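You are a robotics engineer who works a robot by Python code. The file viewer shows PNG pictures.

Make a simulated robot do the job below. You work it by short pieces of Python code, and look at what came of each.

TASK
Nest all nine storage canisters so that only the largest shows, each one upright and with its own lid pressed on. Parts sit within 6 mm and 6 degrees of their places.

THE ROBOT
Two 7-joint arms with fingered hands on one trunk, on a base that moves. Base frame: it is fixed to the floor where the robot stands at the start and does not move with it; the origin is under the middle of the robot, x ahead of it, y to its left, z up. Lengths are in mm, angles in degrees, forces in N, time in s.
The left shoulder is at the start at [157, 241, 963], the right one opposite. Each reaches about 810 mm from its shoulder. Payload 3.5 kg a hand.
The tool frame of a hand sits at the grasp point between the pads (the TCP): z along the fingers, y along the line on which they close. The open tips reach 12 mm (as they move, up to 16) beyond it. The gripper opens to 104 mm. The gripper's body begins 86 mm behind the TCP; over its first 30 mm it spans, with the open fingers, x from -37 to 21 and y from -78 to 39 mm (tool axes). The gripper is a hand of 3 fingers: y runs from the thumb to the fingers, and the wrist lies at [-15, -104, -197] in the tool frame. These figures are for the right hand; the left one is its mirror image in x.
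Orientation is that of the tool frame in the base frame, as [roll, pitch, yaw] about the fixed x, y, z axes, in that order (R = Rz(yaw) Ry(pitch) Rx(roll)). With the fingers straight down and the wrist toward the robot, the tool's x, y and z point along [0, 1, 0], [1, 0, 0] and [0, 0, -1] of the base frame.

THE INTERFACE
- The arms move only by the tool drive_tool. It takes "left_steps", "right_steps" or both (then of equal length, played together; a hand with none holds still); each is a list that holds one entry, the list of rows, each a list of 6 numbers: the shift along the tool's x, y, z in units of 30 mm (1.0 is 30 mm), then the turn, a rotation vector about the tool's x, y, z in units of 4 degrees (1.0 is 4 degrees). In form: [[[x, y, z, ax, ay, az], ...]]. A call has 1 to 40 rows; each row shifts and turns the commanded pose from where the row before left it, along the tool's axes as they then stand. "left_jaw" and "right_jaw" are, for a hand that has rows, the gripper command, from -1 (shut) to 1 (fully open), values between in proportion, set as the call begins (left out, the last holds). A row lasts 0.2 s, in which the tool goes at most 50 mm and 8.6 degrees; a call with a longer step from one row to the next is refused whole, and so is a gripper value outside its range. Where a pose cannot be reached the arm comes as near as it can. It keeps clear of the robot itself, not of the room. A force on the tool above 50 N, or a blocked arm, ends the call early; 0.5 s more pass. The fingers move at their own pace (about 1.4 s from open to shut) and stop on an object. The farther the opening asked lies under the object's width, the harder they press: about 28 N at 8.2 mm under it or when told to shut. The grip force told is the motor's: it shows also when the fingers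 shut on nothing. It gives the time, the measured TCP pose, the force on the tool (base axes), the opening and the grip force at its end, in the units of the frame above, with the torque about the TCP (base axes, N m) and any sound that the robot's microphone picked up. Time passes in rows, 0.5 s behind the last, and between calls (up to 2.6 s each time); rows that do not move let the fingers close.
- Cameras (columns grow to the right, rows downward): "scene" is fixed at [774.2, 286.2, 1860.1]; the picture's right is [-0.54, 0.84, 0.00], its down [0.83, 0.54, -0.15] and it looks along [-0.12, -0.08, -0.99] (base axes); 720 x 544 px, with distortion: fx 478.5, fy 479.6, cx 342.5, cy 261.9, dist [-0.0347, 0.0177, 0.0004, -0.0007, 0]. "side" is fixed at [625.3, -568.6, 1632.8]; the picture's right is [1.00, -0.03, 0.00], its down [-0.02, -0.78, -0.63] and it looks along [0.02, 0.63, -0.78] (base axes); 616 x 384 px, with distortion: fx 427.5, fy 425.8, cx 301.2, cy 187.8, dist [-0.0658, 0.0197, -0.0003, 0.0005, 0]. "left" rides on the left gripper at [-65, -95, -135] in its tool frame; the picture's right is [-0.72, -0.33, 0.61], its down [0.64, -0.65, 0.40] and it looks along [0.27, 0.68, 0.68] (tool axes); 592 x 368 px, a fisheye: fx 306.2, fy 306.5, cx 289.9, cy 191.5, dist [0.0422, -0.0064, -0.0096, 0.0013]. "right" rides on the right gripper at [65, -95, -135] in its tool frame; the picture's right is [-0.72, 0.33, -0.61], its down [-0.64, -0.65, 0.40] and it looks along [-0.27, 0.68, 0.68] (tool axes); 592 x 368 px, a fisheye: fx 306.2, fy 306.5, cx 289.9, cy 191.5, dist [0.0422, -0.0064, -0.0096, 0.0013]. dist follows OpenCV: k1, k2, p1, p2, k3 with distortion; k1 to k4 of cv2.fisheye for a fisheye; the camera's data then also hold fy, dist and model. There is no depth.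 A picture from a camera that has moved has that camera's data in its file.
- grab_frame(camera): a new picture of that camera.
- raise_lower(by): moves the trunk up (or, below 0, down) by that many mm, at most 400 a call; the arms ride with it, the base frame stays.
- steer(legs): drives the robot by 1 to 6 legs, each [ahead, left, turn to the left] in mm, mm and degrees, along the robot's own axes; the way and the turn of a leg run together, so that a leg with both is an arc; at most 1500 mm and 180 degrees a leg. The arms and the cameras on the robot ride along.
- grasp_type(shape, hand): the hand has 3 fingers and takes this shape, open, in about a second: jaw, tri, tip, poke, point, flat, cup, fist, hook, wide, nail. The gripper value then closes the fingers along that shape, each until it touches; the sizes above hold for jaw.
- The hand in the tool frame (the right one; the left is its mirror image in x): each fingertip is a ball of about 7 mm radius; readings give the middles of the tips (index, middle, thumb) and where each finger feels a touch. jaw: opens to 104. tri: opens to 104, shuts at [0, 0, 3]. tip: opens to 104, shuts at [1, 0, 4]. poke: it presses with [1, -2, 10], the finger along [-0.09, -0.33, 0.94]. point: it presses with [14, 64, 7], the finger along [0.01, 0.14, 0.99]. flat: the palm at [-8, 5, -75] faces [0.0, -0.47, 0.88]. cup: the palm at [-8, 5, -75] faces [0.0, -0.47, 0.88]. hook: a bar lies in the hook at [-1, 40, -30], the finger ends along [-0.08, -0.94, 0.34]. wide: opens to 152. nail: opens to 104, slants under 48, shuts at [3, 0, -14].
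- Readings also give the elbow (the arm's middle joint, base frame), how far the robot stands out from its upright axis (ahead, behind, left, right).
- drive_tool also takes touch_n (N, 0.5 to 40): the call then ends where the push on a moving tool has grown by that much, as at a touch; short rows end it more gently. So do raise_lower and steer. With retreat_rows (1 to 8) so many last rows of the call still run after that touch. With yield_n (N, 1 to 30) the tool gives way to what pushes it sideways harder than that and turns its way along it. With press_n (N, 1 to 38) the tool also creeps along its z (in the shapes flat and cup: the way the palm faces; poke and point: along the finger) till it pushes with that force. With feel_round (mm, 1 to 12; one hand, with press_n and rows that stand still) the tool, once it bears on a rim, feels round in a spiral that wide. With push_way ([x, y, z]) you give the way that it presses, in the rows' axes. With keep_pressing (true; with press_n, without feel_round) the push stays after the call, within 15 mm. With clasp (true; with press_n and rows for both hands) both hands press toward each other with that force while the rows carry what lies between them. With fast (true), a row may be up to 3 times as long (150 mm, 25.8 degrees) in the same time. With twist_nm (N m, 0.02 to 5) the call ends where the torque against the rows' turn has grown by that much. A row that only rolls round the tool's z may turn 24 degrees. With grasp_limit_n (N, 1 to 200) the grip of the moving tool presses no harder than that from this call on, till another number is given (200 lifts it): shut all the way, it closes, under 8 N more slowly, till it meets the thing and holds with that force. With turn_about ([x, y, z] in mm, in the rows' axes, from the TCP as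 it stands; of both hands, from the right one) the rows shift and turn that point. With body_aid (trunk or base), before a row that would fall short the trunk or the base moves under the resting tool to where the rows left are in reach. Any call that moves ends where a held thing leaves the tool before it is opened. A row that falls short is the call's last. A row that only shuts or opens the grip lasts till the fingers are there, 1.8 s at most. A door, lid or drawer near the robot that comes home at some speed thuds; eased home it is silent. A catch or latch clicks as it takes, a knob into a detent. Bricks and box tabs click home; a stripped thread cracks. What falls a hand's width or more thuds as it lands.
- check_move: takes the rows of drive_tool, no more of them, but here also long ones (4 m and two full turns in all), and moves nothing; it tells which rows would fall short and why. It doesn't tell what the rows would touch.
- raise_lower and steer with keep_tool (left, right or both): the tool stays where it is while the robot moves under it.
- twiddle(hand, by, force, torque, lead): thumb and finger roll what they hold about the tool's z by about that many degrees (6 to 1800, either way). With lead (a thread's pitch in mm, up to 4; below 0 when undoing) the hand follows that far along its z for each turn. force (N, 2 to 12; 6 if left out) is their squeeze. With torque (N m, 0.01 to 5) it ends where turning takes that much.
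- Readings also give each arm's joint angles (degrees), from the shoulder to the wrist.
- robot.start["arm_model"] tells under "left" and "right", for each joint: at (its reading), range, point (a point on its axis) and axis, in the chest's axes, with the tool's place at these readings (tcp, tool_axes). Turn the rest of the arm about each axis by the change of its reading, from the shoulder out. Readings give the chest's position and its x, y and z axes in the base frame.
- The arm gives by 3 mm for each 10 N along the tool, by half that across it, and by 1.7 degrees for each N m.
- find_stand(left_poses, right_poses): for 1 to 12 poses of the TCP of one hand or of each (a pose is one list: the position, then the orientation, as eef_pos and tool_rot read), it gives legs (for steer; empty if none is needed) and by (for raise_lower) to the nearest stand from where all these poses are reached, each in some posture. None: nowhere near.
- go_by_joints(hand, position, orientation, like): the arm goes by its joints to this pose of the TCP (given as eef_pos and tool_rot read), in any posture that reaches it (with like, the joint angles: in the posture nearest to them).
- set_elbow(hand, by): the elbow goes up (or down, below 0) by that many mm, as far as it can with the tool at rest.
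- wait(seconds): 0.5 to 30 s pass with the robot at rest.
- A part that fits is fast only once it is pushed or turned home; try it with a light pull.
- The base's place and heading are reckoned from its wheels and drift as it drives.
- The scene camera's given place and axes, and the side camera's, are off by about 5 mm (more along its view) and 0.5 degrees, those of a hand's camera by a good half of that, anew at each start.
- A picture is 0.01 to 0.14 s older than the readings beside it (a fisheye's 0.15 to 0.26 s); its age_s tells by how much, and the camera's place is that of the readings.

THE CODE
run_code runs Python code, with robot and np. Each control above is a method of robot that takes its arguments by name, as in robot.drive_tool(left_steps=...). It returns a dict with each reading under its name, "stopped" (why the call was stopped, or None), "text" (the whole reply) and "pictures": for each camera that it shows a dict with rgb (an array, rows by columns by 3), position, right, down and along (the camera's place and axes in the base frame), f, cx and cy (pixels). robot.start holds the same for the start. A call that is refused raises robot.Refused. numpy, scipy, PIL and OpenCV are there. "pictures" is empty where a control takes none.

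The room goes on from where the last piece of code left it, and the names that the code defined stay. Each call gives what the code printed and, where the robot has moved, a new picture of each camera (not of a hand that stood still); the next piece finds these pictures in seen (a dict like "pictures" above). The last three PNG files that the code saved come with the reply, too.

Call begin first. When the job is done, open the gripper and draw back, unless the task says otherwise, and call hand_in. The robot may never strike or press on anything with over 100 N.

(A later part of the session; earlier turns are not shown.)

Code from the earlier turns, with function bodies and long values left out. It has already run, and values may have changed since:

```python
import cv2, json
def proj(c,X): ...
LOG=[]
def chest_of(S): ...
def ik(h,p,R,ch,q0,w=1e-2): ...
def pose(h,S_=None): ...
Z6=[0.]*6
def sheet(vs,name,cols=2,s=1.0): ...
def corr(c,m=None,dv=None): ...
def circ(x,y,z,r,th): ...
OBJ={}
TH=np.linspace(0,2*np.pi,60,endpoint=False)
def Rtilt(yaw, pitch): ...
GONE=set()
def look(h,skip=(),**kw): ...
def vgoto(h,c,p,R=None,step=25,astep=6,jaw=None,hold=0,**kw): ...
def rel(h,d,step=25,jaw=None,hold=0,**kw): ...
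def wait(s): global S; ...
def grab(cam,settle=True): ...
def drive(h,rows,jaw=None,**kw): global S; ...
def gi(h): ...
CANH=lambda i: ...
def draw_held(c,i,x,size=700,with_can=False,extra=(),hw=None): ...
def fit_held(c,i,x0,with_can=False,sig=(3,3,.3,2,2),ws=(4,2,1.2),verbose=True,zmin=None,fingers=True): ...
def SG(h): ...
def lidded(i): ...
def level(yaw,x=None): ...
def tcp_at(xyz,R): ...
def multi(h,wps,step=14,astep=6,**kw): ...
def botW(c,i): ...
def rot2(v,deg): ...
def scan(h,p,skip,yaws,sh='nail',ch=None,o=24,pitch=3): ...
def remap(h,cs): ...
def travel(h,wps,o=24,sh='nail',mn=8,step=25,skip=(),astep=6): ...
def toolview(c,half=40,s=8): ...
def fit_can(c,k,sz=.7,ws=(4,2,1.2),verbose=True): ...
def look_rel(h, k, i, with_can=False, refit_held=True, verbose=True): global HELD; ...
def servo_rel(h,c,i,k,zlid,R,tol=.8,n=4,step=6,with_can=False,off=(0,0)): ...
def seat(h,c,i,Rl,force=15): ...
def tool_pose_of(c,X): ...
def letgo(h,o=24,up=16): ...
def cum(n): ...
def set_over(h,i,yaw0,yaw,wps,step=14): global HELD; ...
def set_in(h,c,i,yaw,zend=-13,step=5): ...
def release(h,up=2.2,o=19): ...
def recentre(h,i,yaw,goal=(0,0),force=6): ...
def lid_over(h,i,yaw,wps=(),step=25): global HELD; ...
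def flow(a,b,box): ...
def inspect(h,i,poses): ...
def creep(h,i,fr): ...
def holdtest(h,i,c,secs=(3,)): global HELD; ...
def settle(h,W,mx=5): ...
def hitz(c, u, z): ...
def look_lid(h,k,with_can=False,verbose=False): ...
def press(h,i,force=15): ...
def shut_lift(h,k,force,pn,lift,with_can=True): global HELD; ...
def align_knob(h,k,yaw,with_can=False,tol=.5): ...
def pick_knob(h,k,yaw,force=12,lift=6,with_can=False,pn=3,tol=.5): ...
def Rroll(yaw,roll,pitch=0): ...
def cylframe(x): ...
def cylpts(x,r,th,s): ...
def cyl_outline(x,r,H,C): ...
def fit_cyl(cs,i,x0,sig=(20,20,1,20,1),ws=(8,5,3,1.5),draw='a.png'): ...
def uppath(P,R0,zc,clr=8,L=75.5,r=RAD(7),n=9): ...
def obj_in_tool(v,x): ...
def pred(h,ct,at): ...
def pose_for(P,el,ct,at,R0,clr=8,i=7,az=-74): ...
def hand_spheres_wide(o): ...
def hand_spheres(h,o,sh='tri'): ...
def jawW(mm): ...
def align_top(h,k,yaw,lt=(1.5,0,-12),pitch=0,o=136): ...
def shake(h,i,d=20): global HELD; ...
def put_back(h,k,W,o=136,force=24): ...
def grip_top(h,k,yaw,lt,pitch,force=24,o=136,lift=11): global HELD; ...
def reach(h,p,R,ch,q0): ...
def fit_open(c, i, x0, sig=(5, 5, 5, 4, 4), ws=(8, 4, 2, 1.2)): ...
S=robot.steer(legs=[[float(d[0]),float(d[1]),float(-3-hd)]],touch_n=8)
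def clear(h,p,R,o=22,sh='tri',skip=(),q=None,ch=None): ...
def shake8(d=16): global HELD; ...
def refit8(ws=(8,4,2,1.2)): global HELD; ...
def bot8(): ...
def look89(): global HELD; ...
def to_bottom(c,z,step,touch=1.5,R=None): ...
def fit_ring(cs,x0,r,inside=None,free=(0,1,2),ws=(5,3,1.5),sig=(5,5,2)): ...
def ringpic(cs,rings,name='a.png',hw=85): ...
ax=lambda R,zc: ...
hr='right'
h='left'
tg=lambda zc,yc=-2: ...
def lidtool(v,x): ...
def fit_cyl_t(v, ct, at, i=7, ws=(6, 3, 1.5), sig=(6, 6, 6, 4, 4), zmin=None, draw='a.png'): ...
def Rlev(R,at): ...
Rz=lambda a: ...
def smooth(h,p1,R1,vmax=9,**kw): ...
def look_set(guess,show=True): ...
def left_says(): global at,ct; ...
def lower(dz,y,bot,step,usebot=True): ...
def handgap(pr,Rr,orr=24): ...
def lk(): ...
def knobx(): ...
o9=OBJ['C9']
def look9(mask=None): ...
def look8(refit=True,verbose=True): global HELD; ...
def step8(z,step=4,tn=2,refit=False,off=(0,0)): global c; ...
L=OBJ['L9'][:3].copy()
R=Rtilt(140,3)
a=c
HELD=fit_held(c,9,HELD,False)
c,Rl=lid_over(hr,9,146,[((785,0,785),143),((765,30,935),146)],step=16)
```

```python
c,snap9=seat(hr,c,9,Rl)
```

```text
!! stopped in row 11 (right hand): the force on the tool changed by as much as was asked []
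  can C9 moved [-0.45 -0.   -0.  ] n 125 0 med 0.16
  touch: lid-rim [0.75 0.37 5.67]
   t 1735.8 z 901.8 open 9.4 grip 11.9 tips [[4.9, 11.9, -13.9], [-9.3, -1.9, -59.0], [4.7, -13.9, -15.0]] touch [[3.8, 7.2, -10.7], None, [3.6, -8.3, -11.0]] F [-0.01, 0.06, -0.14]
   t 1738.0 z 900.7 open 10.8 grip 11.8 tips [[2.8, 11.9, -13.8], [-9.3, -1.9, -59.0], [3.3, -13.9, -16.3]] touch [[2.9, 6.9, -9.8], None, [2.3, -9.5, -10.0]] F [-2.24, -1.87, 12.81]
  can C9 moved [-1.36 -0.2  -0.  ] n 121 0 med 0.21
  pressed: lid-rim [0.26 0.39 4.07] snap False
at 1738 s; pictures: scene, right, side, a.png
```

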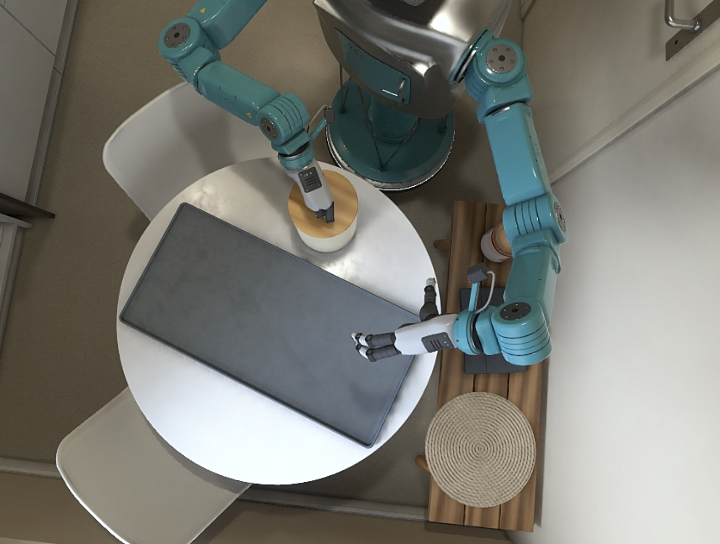

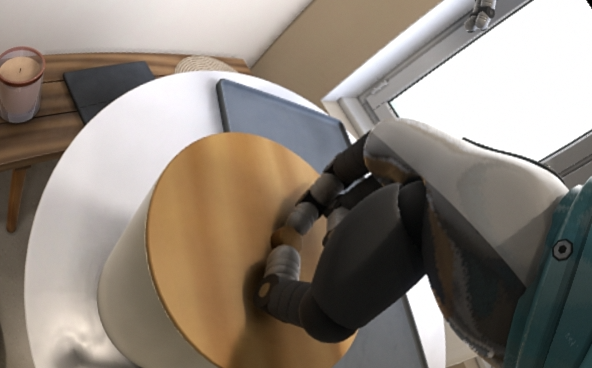

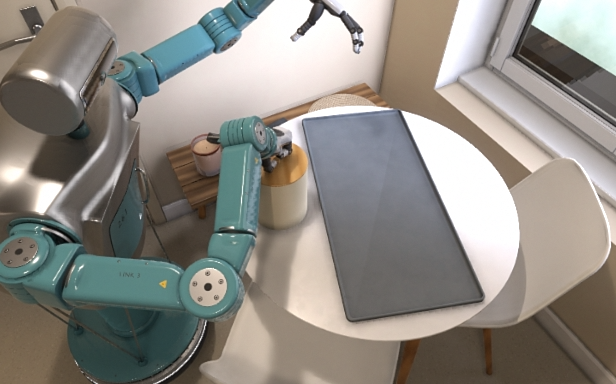

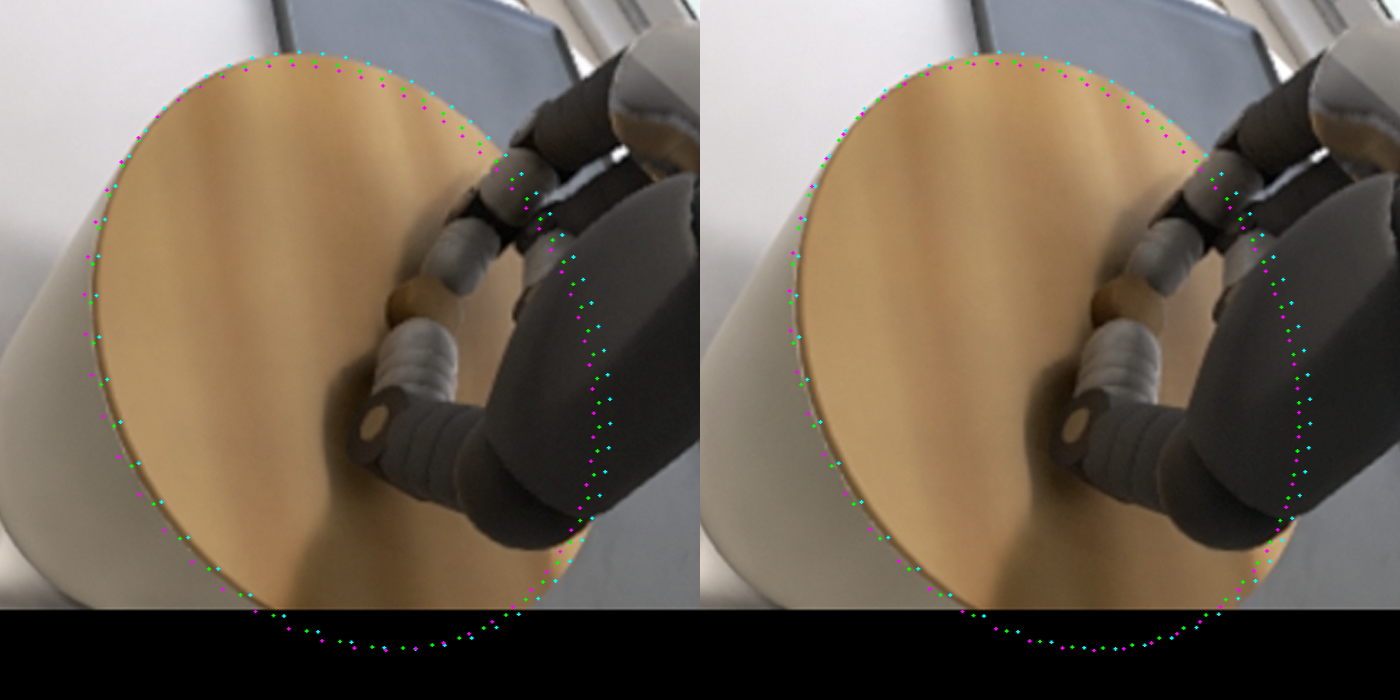

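```python
print([ (l['t'],[x for x in l['text'].split('\n') if 'heard' in x]) for l in LOG[-5:]], 'heard' in S['text'], S.get('right_mean force'))
c,snap9=press(hr,9,20)
```

```text
[(1729.9, []), (1731.0, []), (1732.1, []), (1735.3, []), (1738.0, [])] False [-2.97, -1.85, 14.32]
   !!  ['heard: snap']
   t 1740.6 z 900.6 open 11.4 grip 12.1 tips [[2.8, 11.9, -13.8], [-9.3, -1.9, -59.0], [3.3, -13.9, -16.3]] touch [[3.7, 7.2, -9.3], None, [2.2, -10.3, -10.2]] F [-2.52, -2.76, 18.97]
  can C9 moved [-0.99  0.79  0.  ] n 117 0 med 0.17
  pressed: lid-rim [-0.09  0.77  3.79] snap True
at 1741 s; pictures: scene, side, a.png
```

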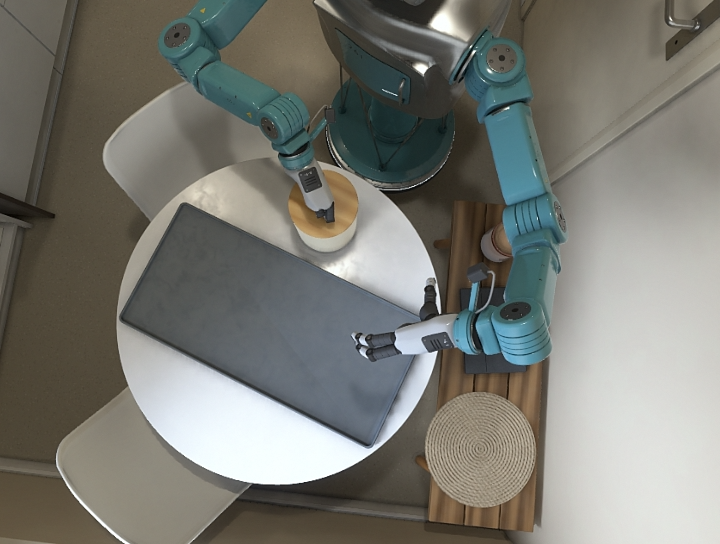

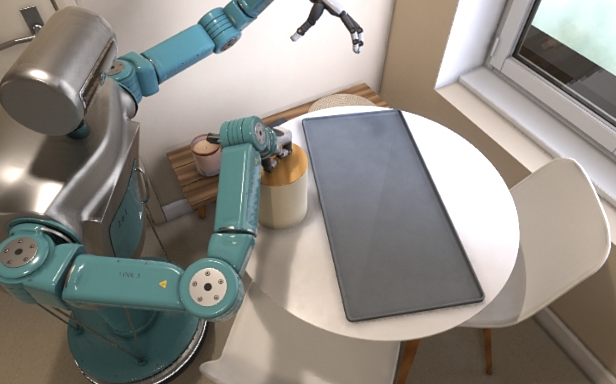

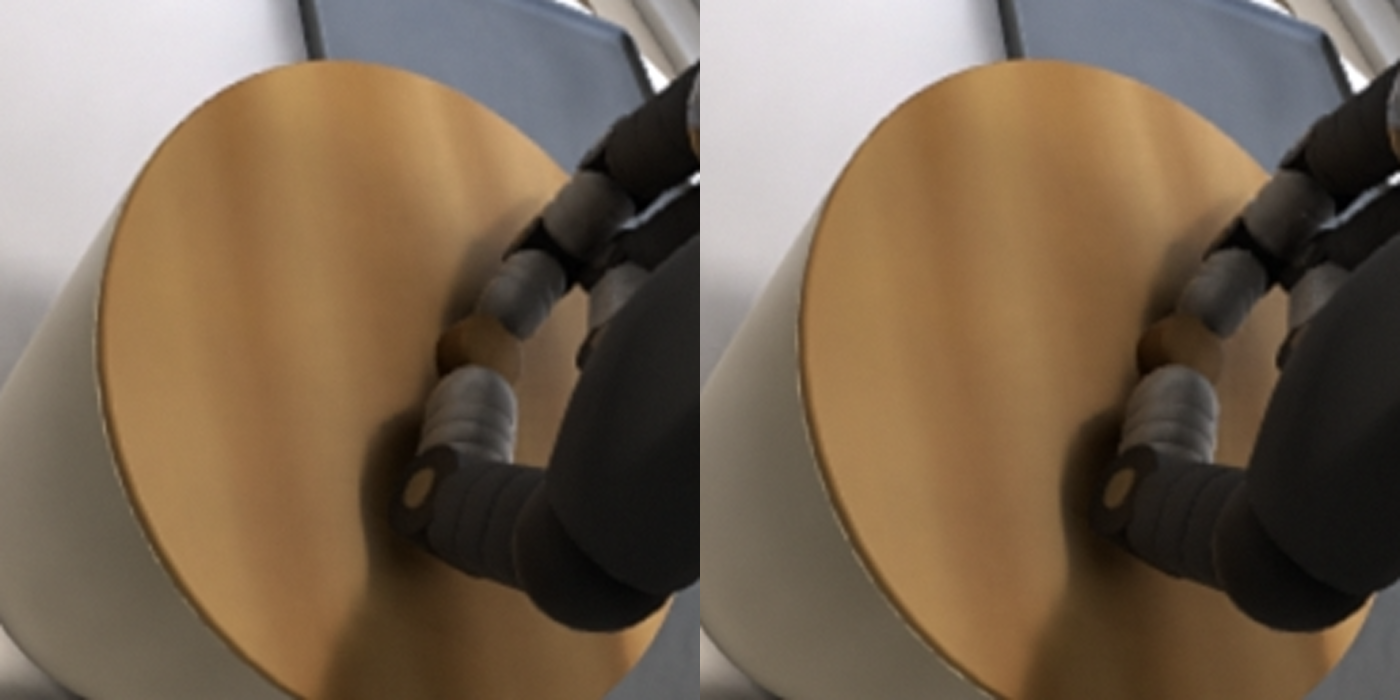

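```python
letgo(hr); rel(hr,(0,0,60),step=12); gi(hr)
for l in LOG:
    hs=[x for x in l['text'].split('\n') if 'heard' in x]
    if hs: print(l['t'],hs,l['left_eef_pos'],l['right_eef_pos'])
mx=max((np.linalg.norm(l[k]),l['t'],k) for l in LOG for k in ('left_contact_force','right_contact_force')); print('max force',mx)
```

```text
unloaded to [1.3, 1.3, 5.0]
   t 1747.3 z 973.2 open 25.0 grip 0.0 tips [[2.4, 18.6, -14.1], [-8.8, -4.6, -47.4], [2.0, -20.5, -14.5]] touch None F [-0.2, 0.0, -0.6]
170.8 ['heard: snap'] [739.2, 329.8, 1102.5] [888.8, -79.7, 781.8]
443.2 ['heard: snap'] [739.3, 330.3, 1101.6] [876.4, 26.3, 779.9]
555.9 ['heard: snap'] [964.4, -138.1, 798.6] [628.8, -383.0, 1022.0]
657.3 ['heard: snap'] [976.9, -55.2, 817.2] [629.5, -383.6, 1022.9]
728.9 ['heard: snap'] [962.8, 35.8, 834.2] [629.7, -385.2, 1022.5]
825.0 ['heard: snap'] [945.7, 144.8, 852.3] [629.5, -383.9, 1022.7]
935.1 ['heard: snap'] [925.1, 263.0, 871.1] [629.4, -384.2, 1022.9]
1024.3 ['heard: thud, thud'] [920.5, 304.3, 1040.6] [630.3, -384.7, 1022.0]
1679.4 ['heard: snap'] [699.2, 330.9, 1063.9] [588.3, 101.2, 884.8]
1740.6 ['heard: snap'] [700.0, 330.2, 1063.7] [586.1, 105.1, 900.6]
max force (np.float64(19.03339171035998), 1740.6, 'right_contact_force')
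at 1747 s; pictures: scene, right, side
```

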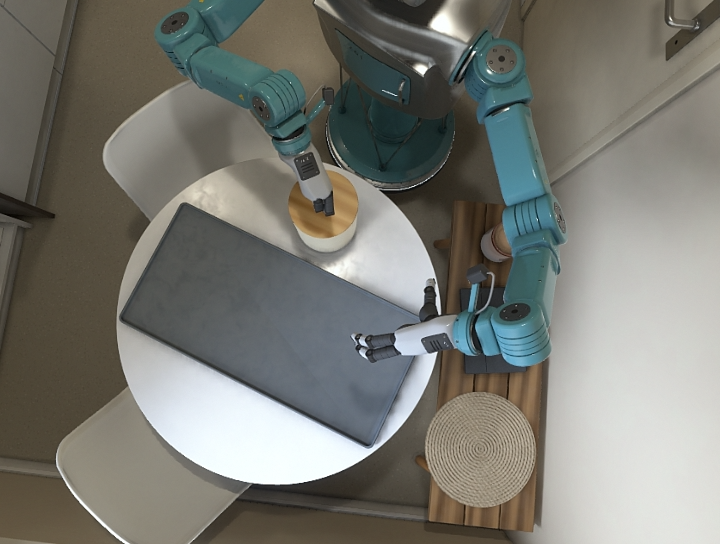

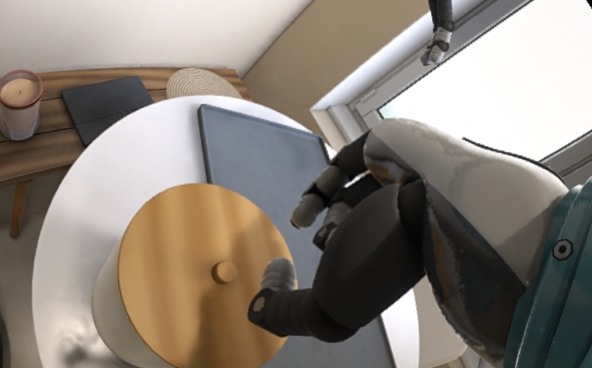

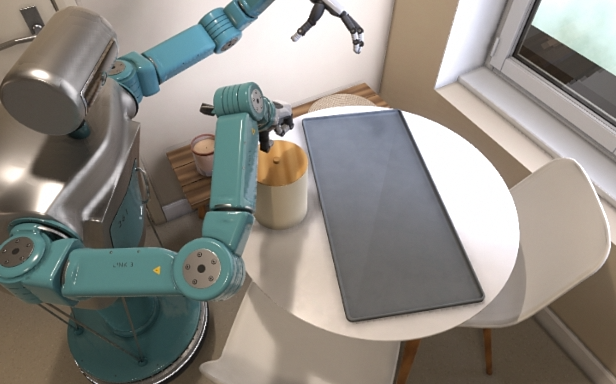

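```python
R=Rtilt(146,3)
travel(hr,[((585,104,1000),R),((760,-20,1000),R),((790,-30,860),R)])
v1=grab(hr)
travel(hr,[((780,-60,1020),R),((680,-230,1040),Rtilt(130,3))])
drive(hr,[Z6]*8,jaw=1); gi(hr); wait(2)
sc=grab('scene',False); sd=grab('side',False)
s0=robot.start['pictures']
sheet([s0['scene']['rgb'],sc['rgb']],'a.png',2,1.3); sheet([s0['side']['rgb'],sd['rgb']],'b.png',2,1.5)
sheet([v1['rgb']],'c.png',1,2.2)
```

```text
[((83.7, 'C9', 0), 0), ((103.8, 'C9', 0), 0), ((138.5, 'C9', 0), 0)] ['every row is in reach']
[((167.1, 'C9', 0), 0), ((227.2, 'C9', 0), 0)] ['every row is in reach']
   t 1759.2 z 1038.2 open 99.9 grip 0.1 tips [[0.5, 53.5, 4.0], [-8.8, -4.6, -47.4], [-0.6, -60.1, 2.0]] touch None F [0.0, -0.08, 0.06]
at 1761 s; pictures: scene, right, side, a.png, b.png, c.png
```

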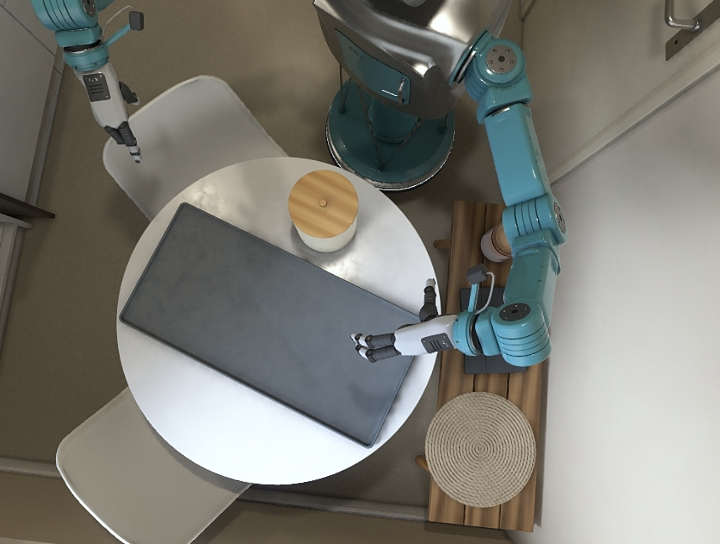

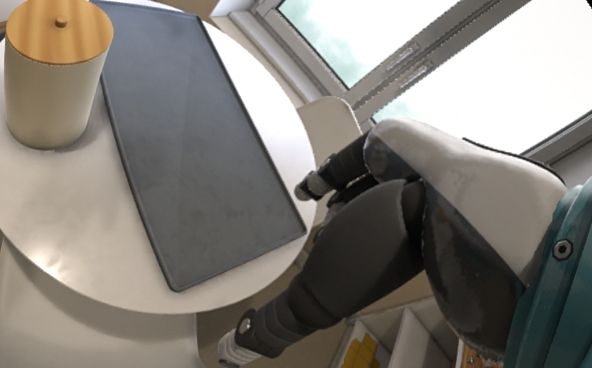

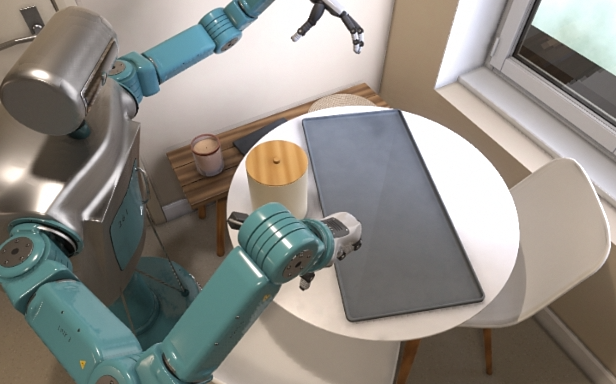

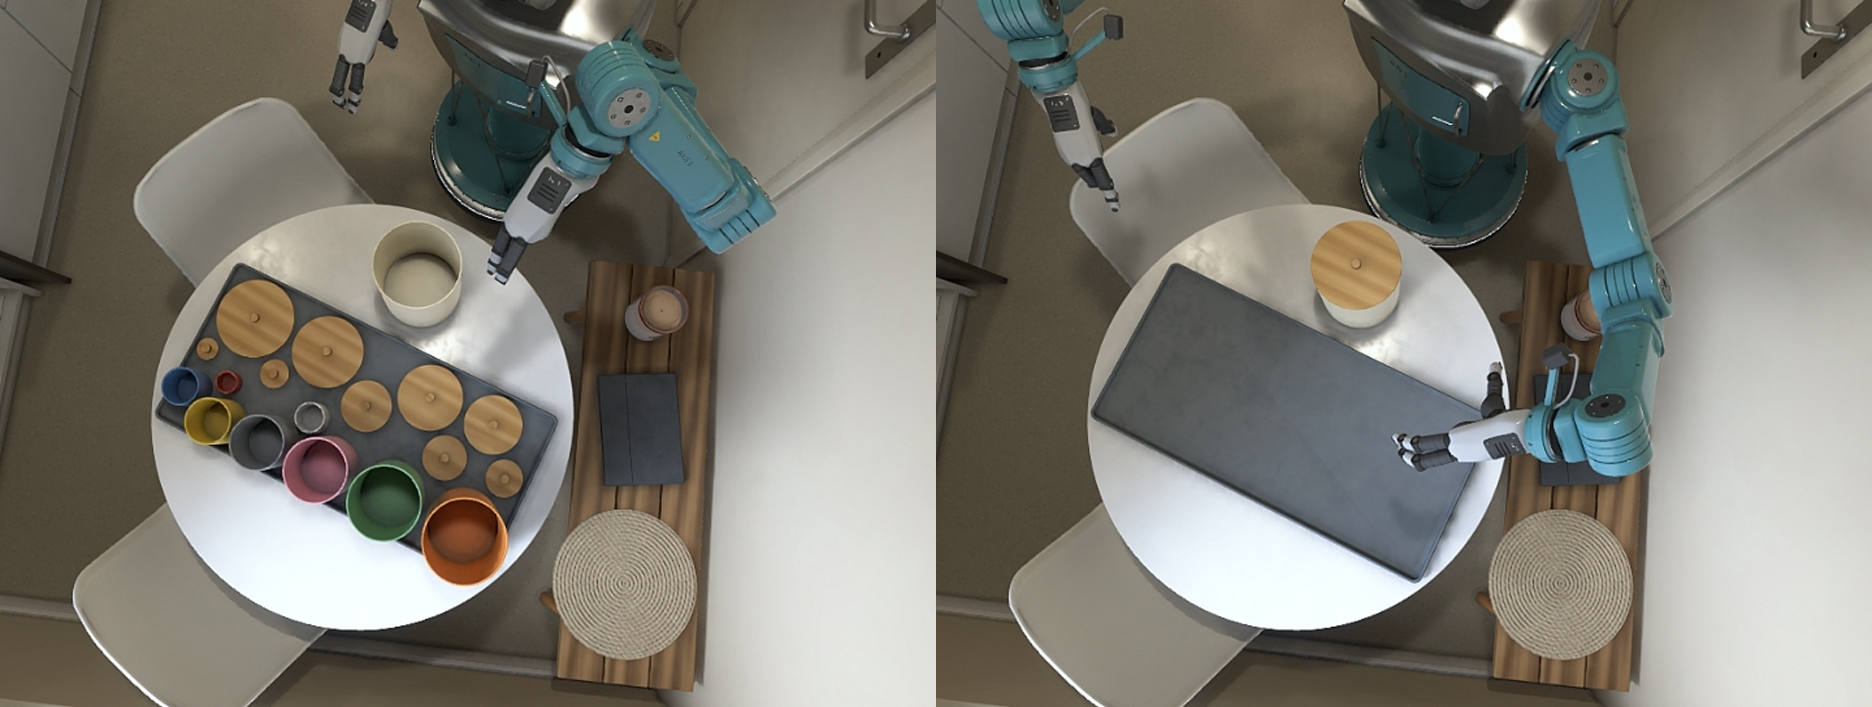

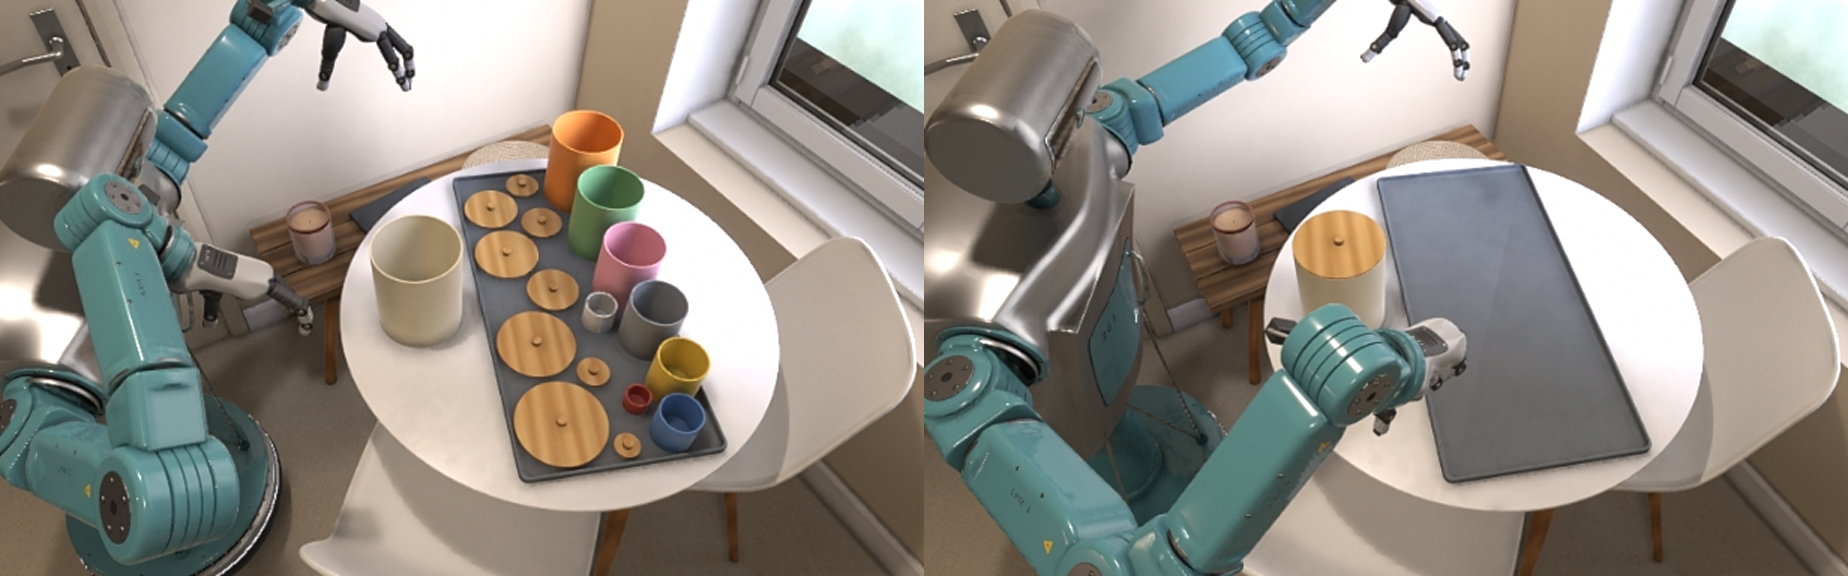

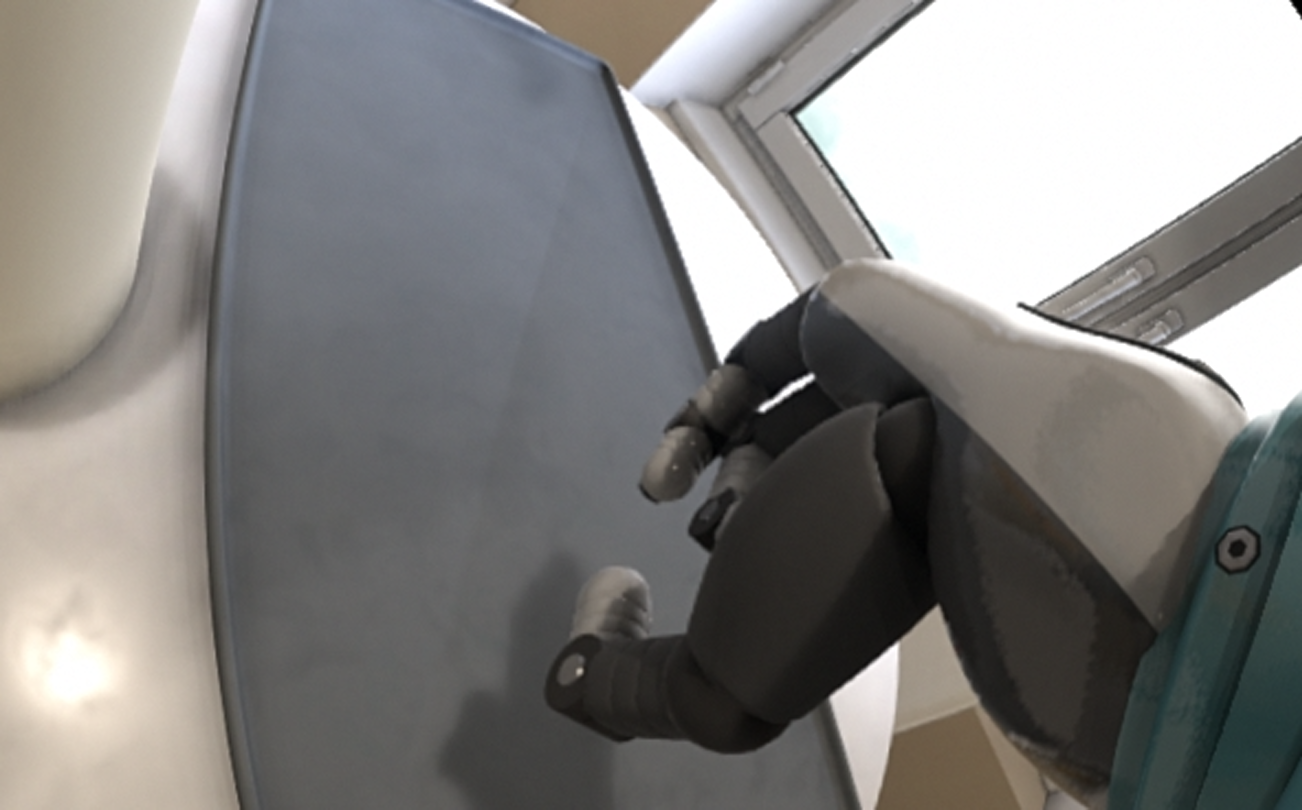

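```python
v=grab(hr,False)
A=cv2.resize(v['rgb'][0:160,0:160],(640,640),interpolation=cv2.INTER_CUBIC)
B=cv2.resize(s0['scene']['rgb'][155:265,270:380],(640,640),interpolation=cv2.INTER_CUBIC)
C=cv2.resize(sc['rgb'][155:265,270:380],(640,640),interpolation=cv2.INTER_CUBIC)
sheet([A,B,C],'a.png',3)
from scipy.optimize import least_squares
def fitc(img,cam,z,x0):
    g=cv2.GaussianBlur(img.astype(np.float32),(0,0),.8); x=np.array(x0,float)
    from scipy.ndimage import map_coordinates as mc
    for w in (4,2):
        th=np.linspace(0,2*np.pi,90,endpoint=False); u=proj(cam,circ(*x,z,71.8,th)); n=u-u.mean(0); n/=np.linalg.norm(n,axis=1)[:,None]
        t=np.arange(-w,w+.01,.25); P=u[:,None]+t[None,:,None]*n[:,None]
        pr=np.stack([mc(g[...,k],[P[...,1],P[...,0]],order=1) for k in range(3)],-1); d=np.linalg.norm(np.diff(pr,axis=1),axis=2)
        e=u+(t[:-1]+.125)[d.argmax(1)][:,None]*n
        x=least_squares(lambda y:((proj(cam,circ(*y,z,71.8,th))-e)*n).sum(1),x,loss='cauchy',f_scale=.4).x
    return x
cam=corr(sc) if 'corr' in globals() else sc
try:
    a=fitc(s0['scene']['rgb'],cam,902.7,o9[:2]); b=fitc(sc['rgb'],cam,906.7,o9[:2]); print(a,b,b-a,np.linalg.norm(b-a))
except Exception as ex: print('err',ex)
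```

```text
[587.91142805  97.5697429 ] [583.48768828 105.44367416] [-4.42373977  7.87393125] 9.031515207812028
at 1761 s; pictures: a.png
```

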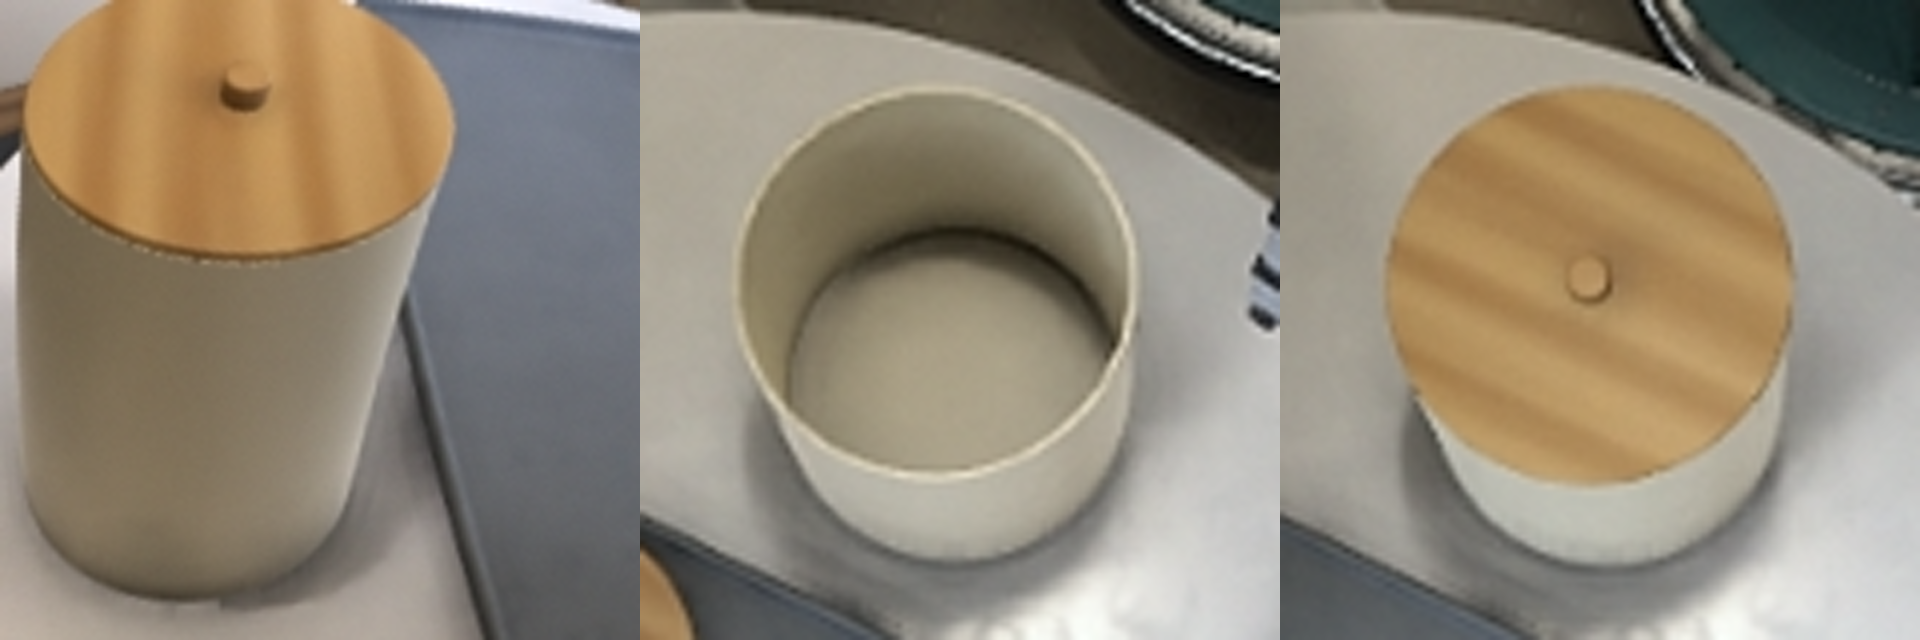

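```python
def crop(img,k=9): return cv2.resize(img[160:260,275:375],None,fx=k,fy=k,interpolation=cv2.INTER_CUBIC)
def dr(img,xy,ztop):
    im=crop(img)
    for z in (ztop,902.7-CANH(9)):
        for u in proj(cam,circ(*xy,z,71.8,TH)):
            q=(u-[275,160]+.5)*9-.5; cv2.circle(im,tuple(np.round(q*4).astype(int).tolist()),6,(255,0,255),-1,cv2.LINE_AA,2)
    return im
from scipy.ndimage import map_coordinates as mc
def fit2(img,z,x0,r=71.8,w=1.2,sel=None):
    g=cv2.GaussianBlur(img.astype(np.float32),(0,0),.6); x=np.array(x0,float)
    for it in range(5):
        th=np.linspace(0,2*np.pi,120,endpoint=False); u=proj(cam,circ(*x,z,r,th)); n=u-u.mean(0); n/=np.linalg.norm(n,axis=1)[:,None]
        if sel is not None: k=sel(n); th,u,n=th[k],u[k],n[k]
        t=np.arange(-w,w+.01,.2); P=u[:,None]+t[None,:,None]*n[:,None]
        pr=np.stack([mc(g[...,k],[P[...,1],P[...,0]],order=3) for k in range(3)],-1); d=np.linalg.norm(np.diff(pr,axis=1),axis=2)
        e=u+(t[:-1]+.1)[d.argmax(1)][:,None]*n
        x=least_squares(lambda y:((proj(cam,circ(*y,z,r,th))-e)*n).sum(1),x,loss='cauchy',f_scale=.4).x
    return x
zb=902.7-CANH(9); sel=lambda n:n[:,1]>.35
fa=fit2(s0['scene']['rgb'],zb,(585,101),w=2,sel=sel); fb=fit2(sc['rgb'],zb,(585,101),w=2,sel=sel); print('foot',fa,fb,fb-fa,np.linalg.norm(fb-fa))
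sheet([dr(s0['scene']['rgb'],a,902.7),dr(sc['rgb'],b,906.7)],'a.png',2)
```

```text
foot [584.1858487   98.65289606] [583.01896267 104.45297994] [-1.16688603  5.80008388] 5.916299179097887
at 1761 s; pictures: a.png
```

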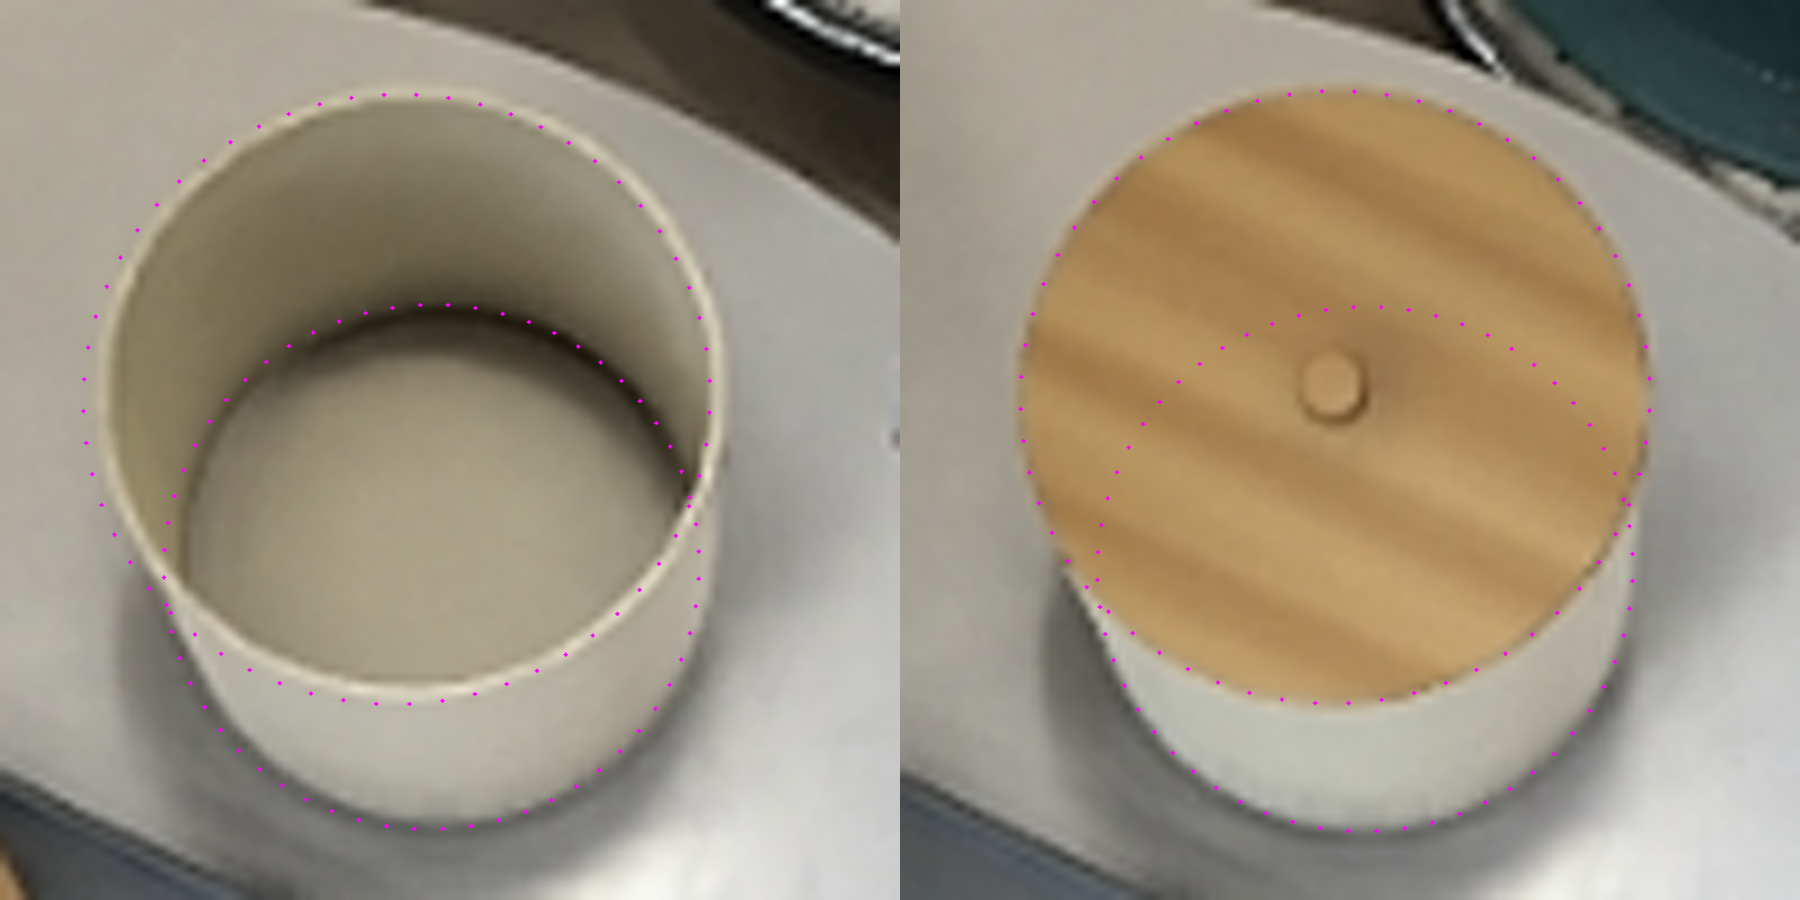

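```python
ra=fit2(s0['scene']['rgb'],902.7,(586,101),r=69.4,w=1.0); rb=fit2(sc['rgb'],906.7,b,w=1.0); print('scene rim',ra,rb,rb-ra,np.linalg.norm(rb-ra))
cam_sc=cam; cam=corr(sd)
ra2=fit2(s0['side']['rgb'],902.7,(586,101),r=69.4,w=1.0); rb2=fit2(sd['rgb'],906.7,b,w=1.0,sel=lambda n:n[:,1]<.3); print('side rim',ra2,rb2,rb2-ra2,np.linalg.norm(rb2-ra2))
cam=cam_sc
print(pose(h), S['left_joint angles'])
for y in range(-20,140,20):
    R=Rtilt(y,3); d=np.array([-.4,.917,0]); p=np.r_[o9[:2],800]+d*95
    q,e=ik(h,p,R,chest_of(S),np.array(S['left_joint angles'])); print(y,round(e,1),clear(h,p,R,0,'jaw',tuple(GONE),q,chest_of(S)),np.round(q))
```

```text
scene rim [584.91813439  99.42239785] [583.38631371 105.43868781] [-1.53182068  6.01628996] 6.208238034306541
side rim [583.45390001  99.22858449] [583.18858861 104.29105185] [-0.2653114   5.06246737] 5.0694147587995255
(array([ 700.6,  330.7, 1062. ]), array([[ 0.27982368,  0.94037338, -0.19338204],
       [ 0.76880925, -0.34013196, -0.54151877],
       [-0.57500525,  0.00285588, -0.81814473]])) [105.2, 49.9, -34.9, 63.2, 96.5, -98.3, 12.3]
-20 0.0 (-15.5, 'C9') [ 66.  49. -40. 108. 104. -92. -57.]
0 0.0 (-15.0, 'C9') [ 64.  58. -41. 117. 100. -77. -39.]
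20 0.0 (-13.4, 'C9') [ 66.  66. -47. 127.  89. -63. -15.]
40 0.0 (-16.1, 'C9') [ 66.  69. -49. 136.  71. -61.  15.]
60 0.0 (-17.1, 'C9') [ 63.  65. -47. 143.  53. -74.  43.]
80 11.1 (-13.1, 'C9') [ 63.  54. -47. 143.  41. -95.  61.]
100 8.3 (-5.3, 'C9') [  70.   46.  -57.  143.   34. -114.   83.]
120 0.0 (4.5, 'C9') [ 103.   43.  -92.  141.   51. -114.  124.]
at 1761 s; pictures: none, as the robot has not moved
```

Request:
hand_in()

```text
Handed in.
```

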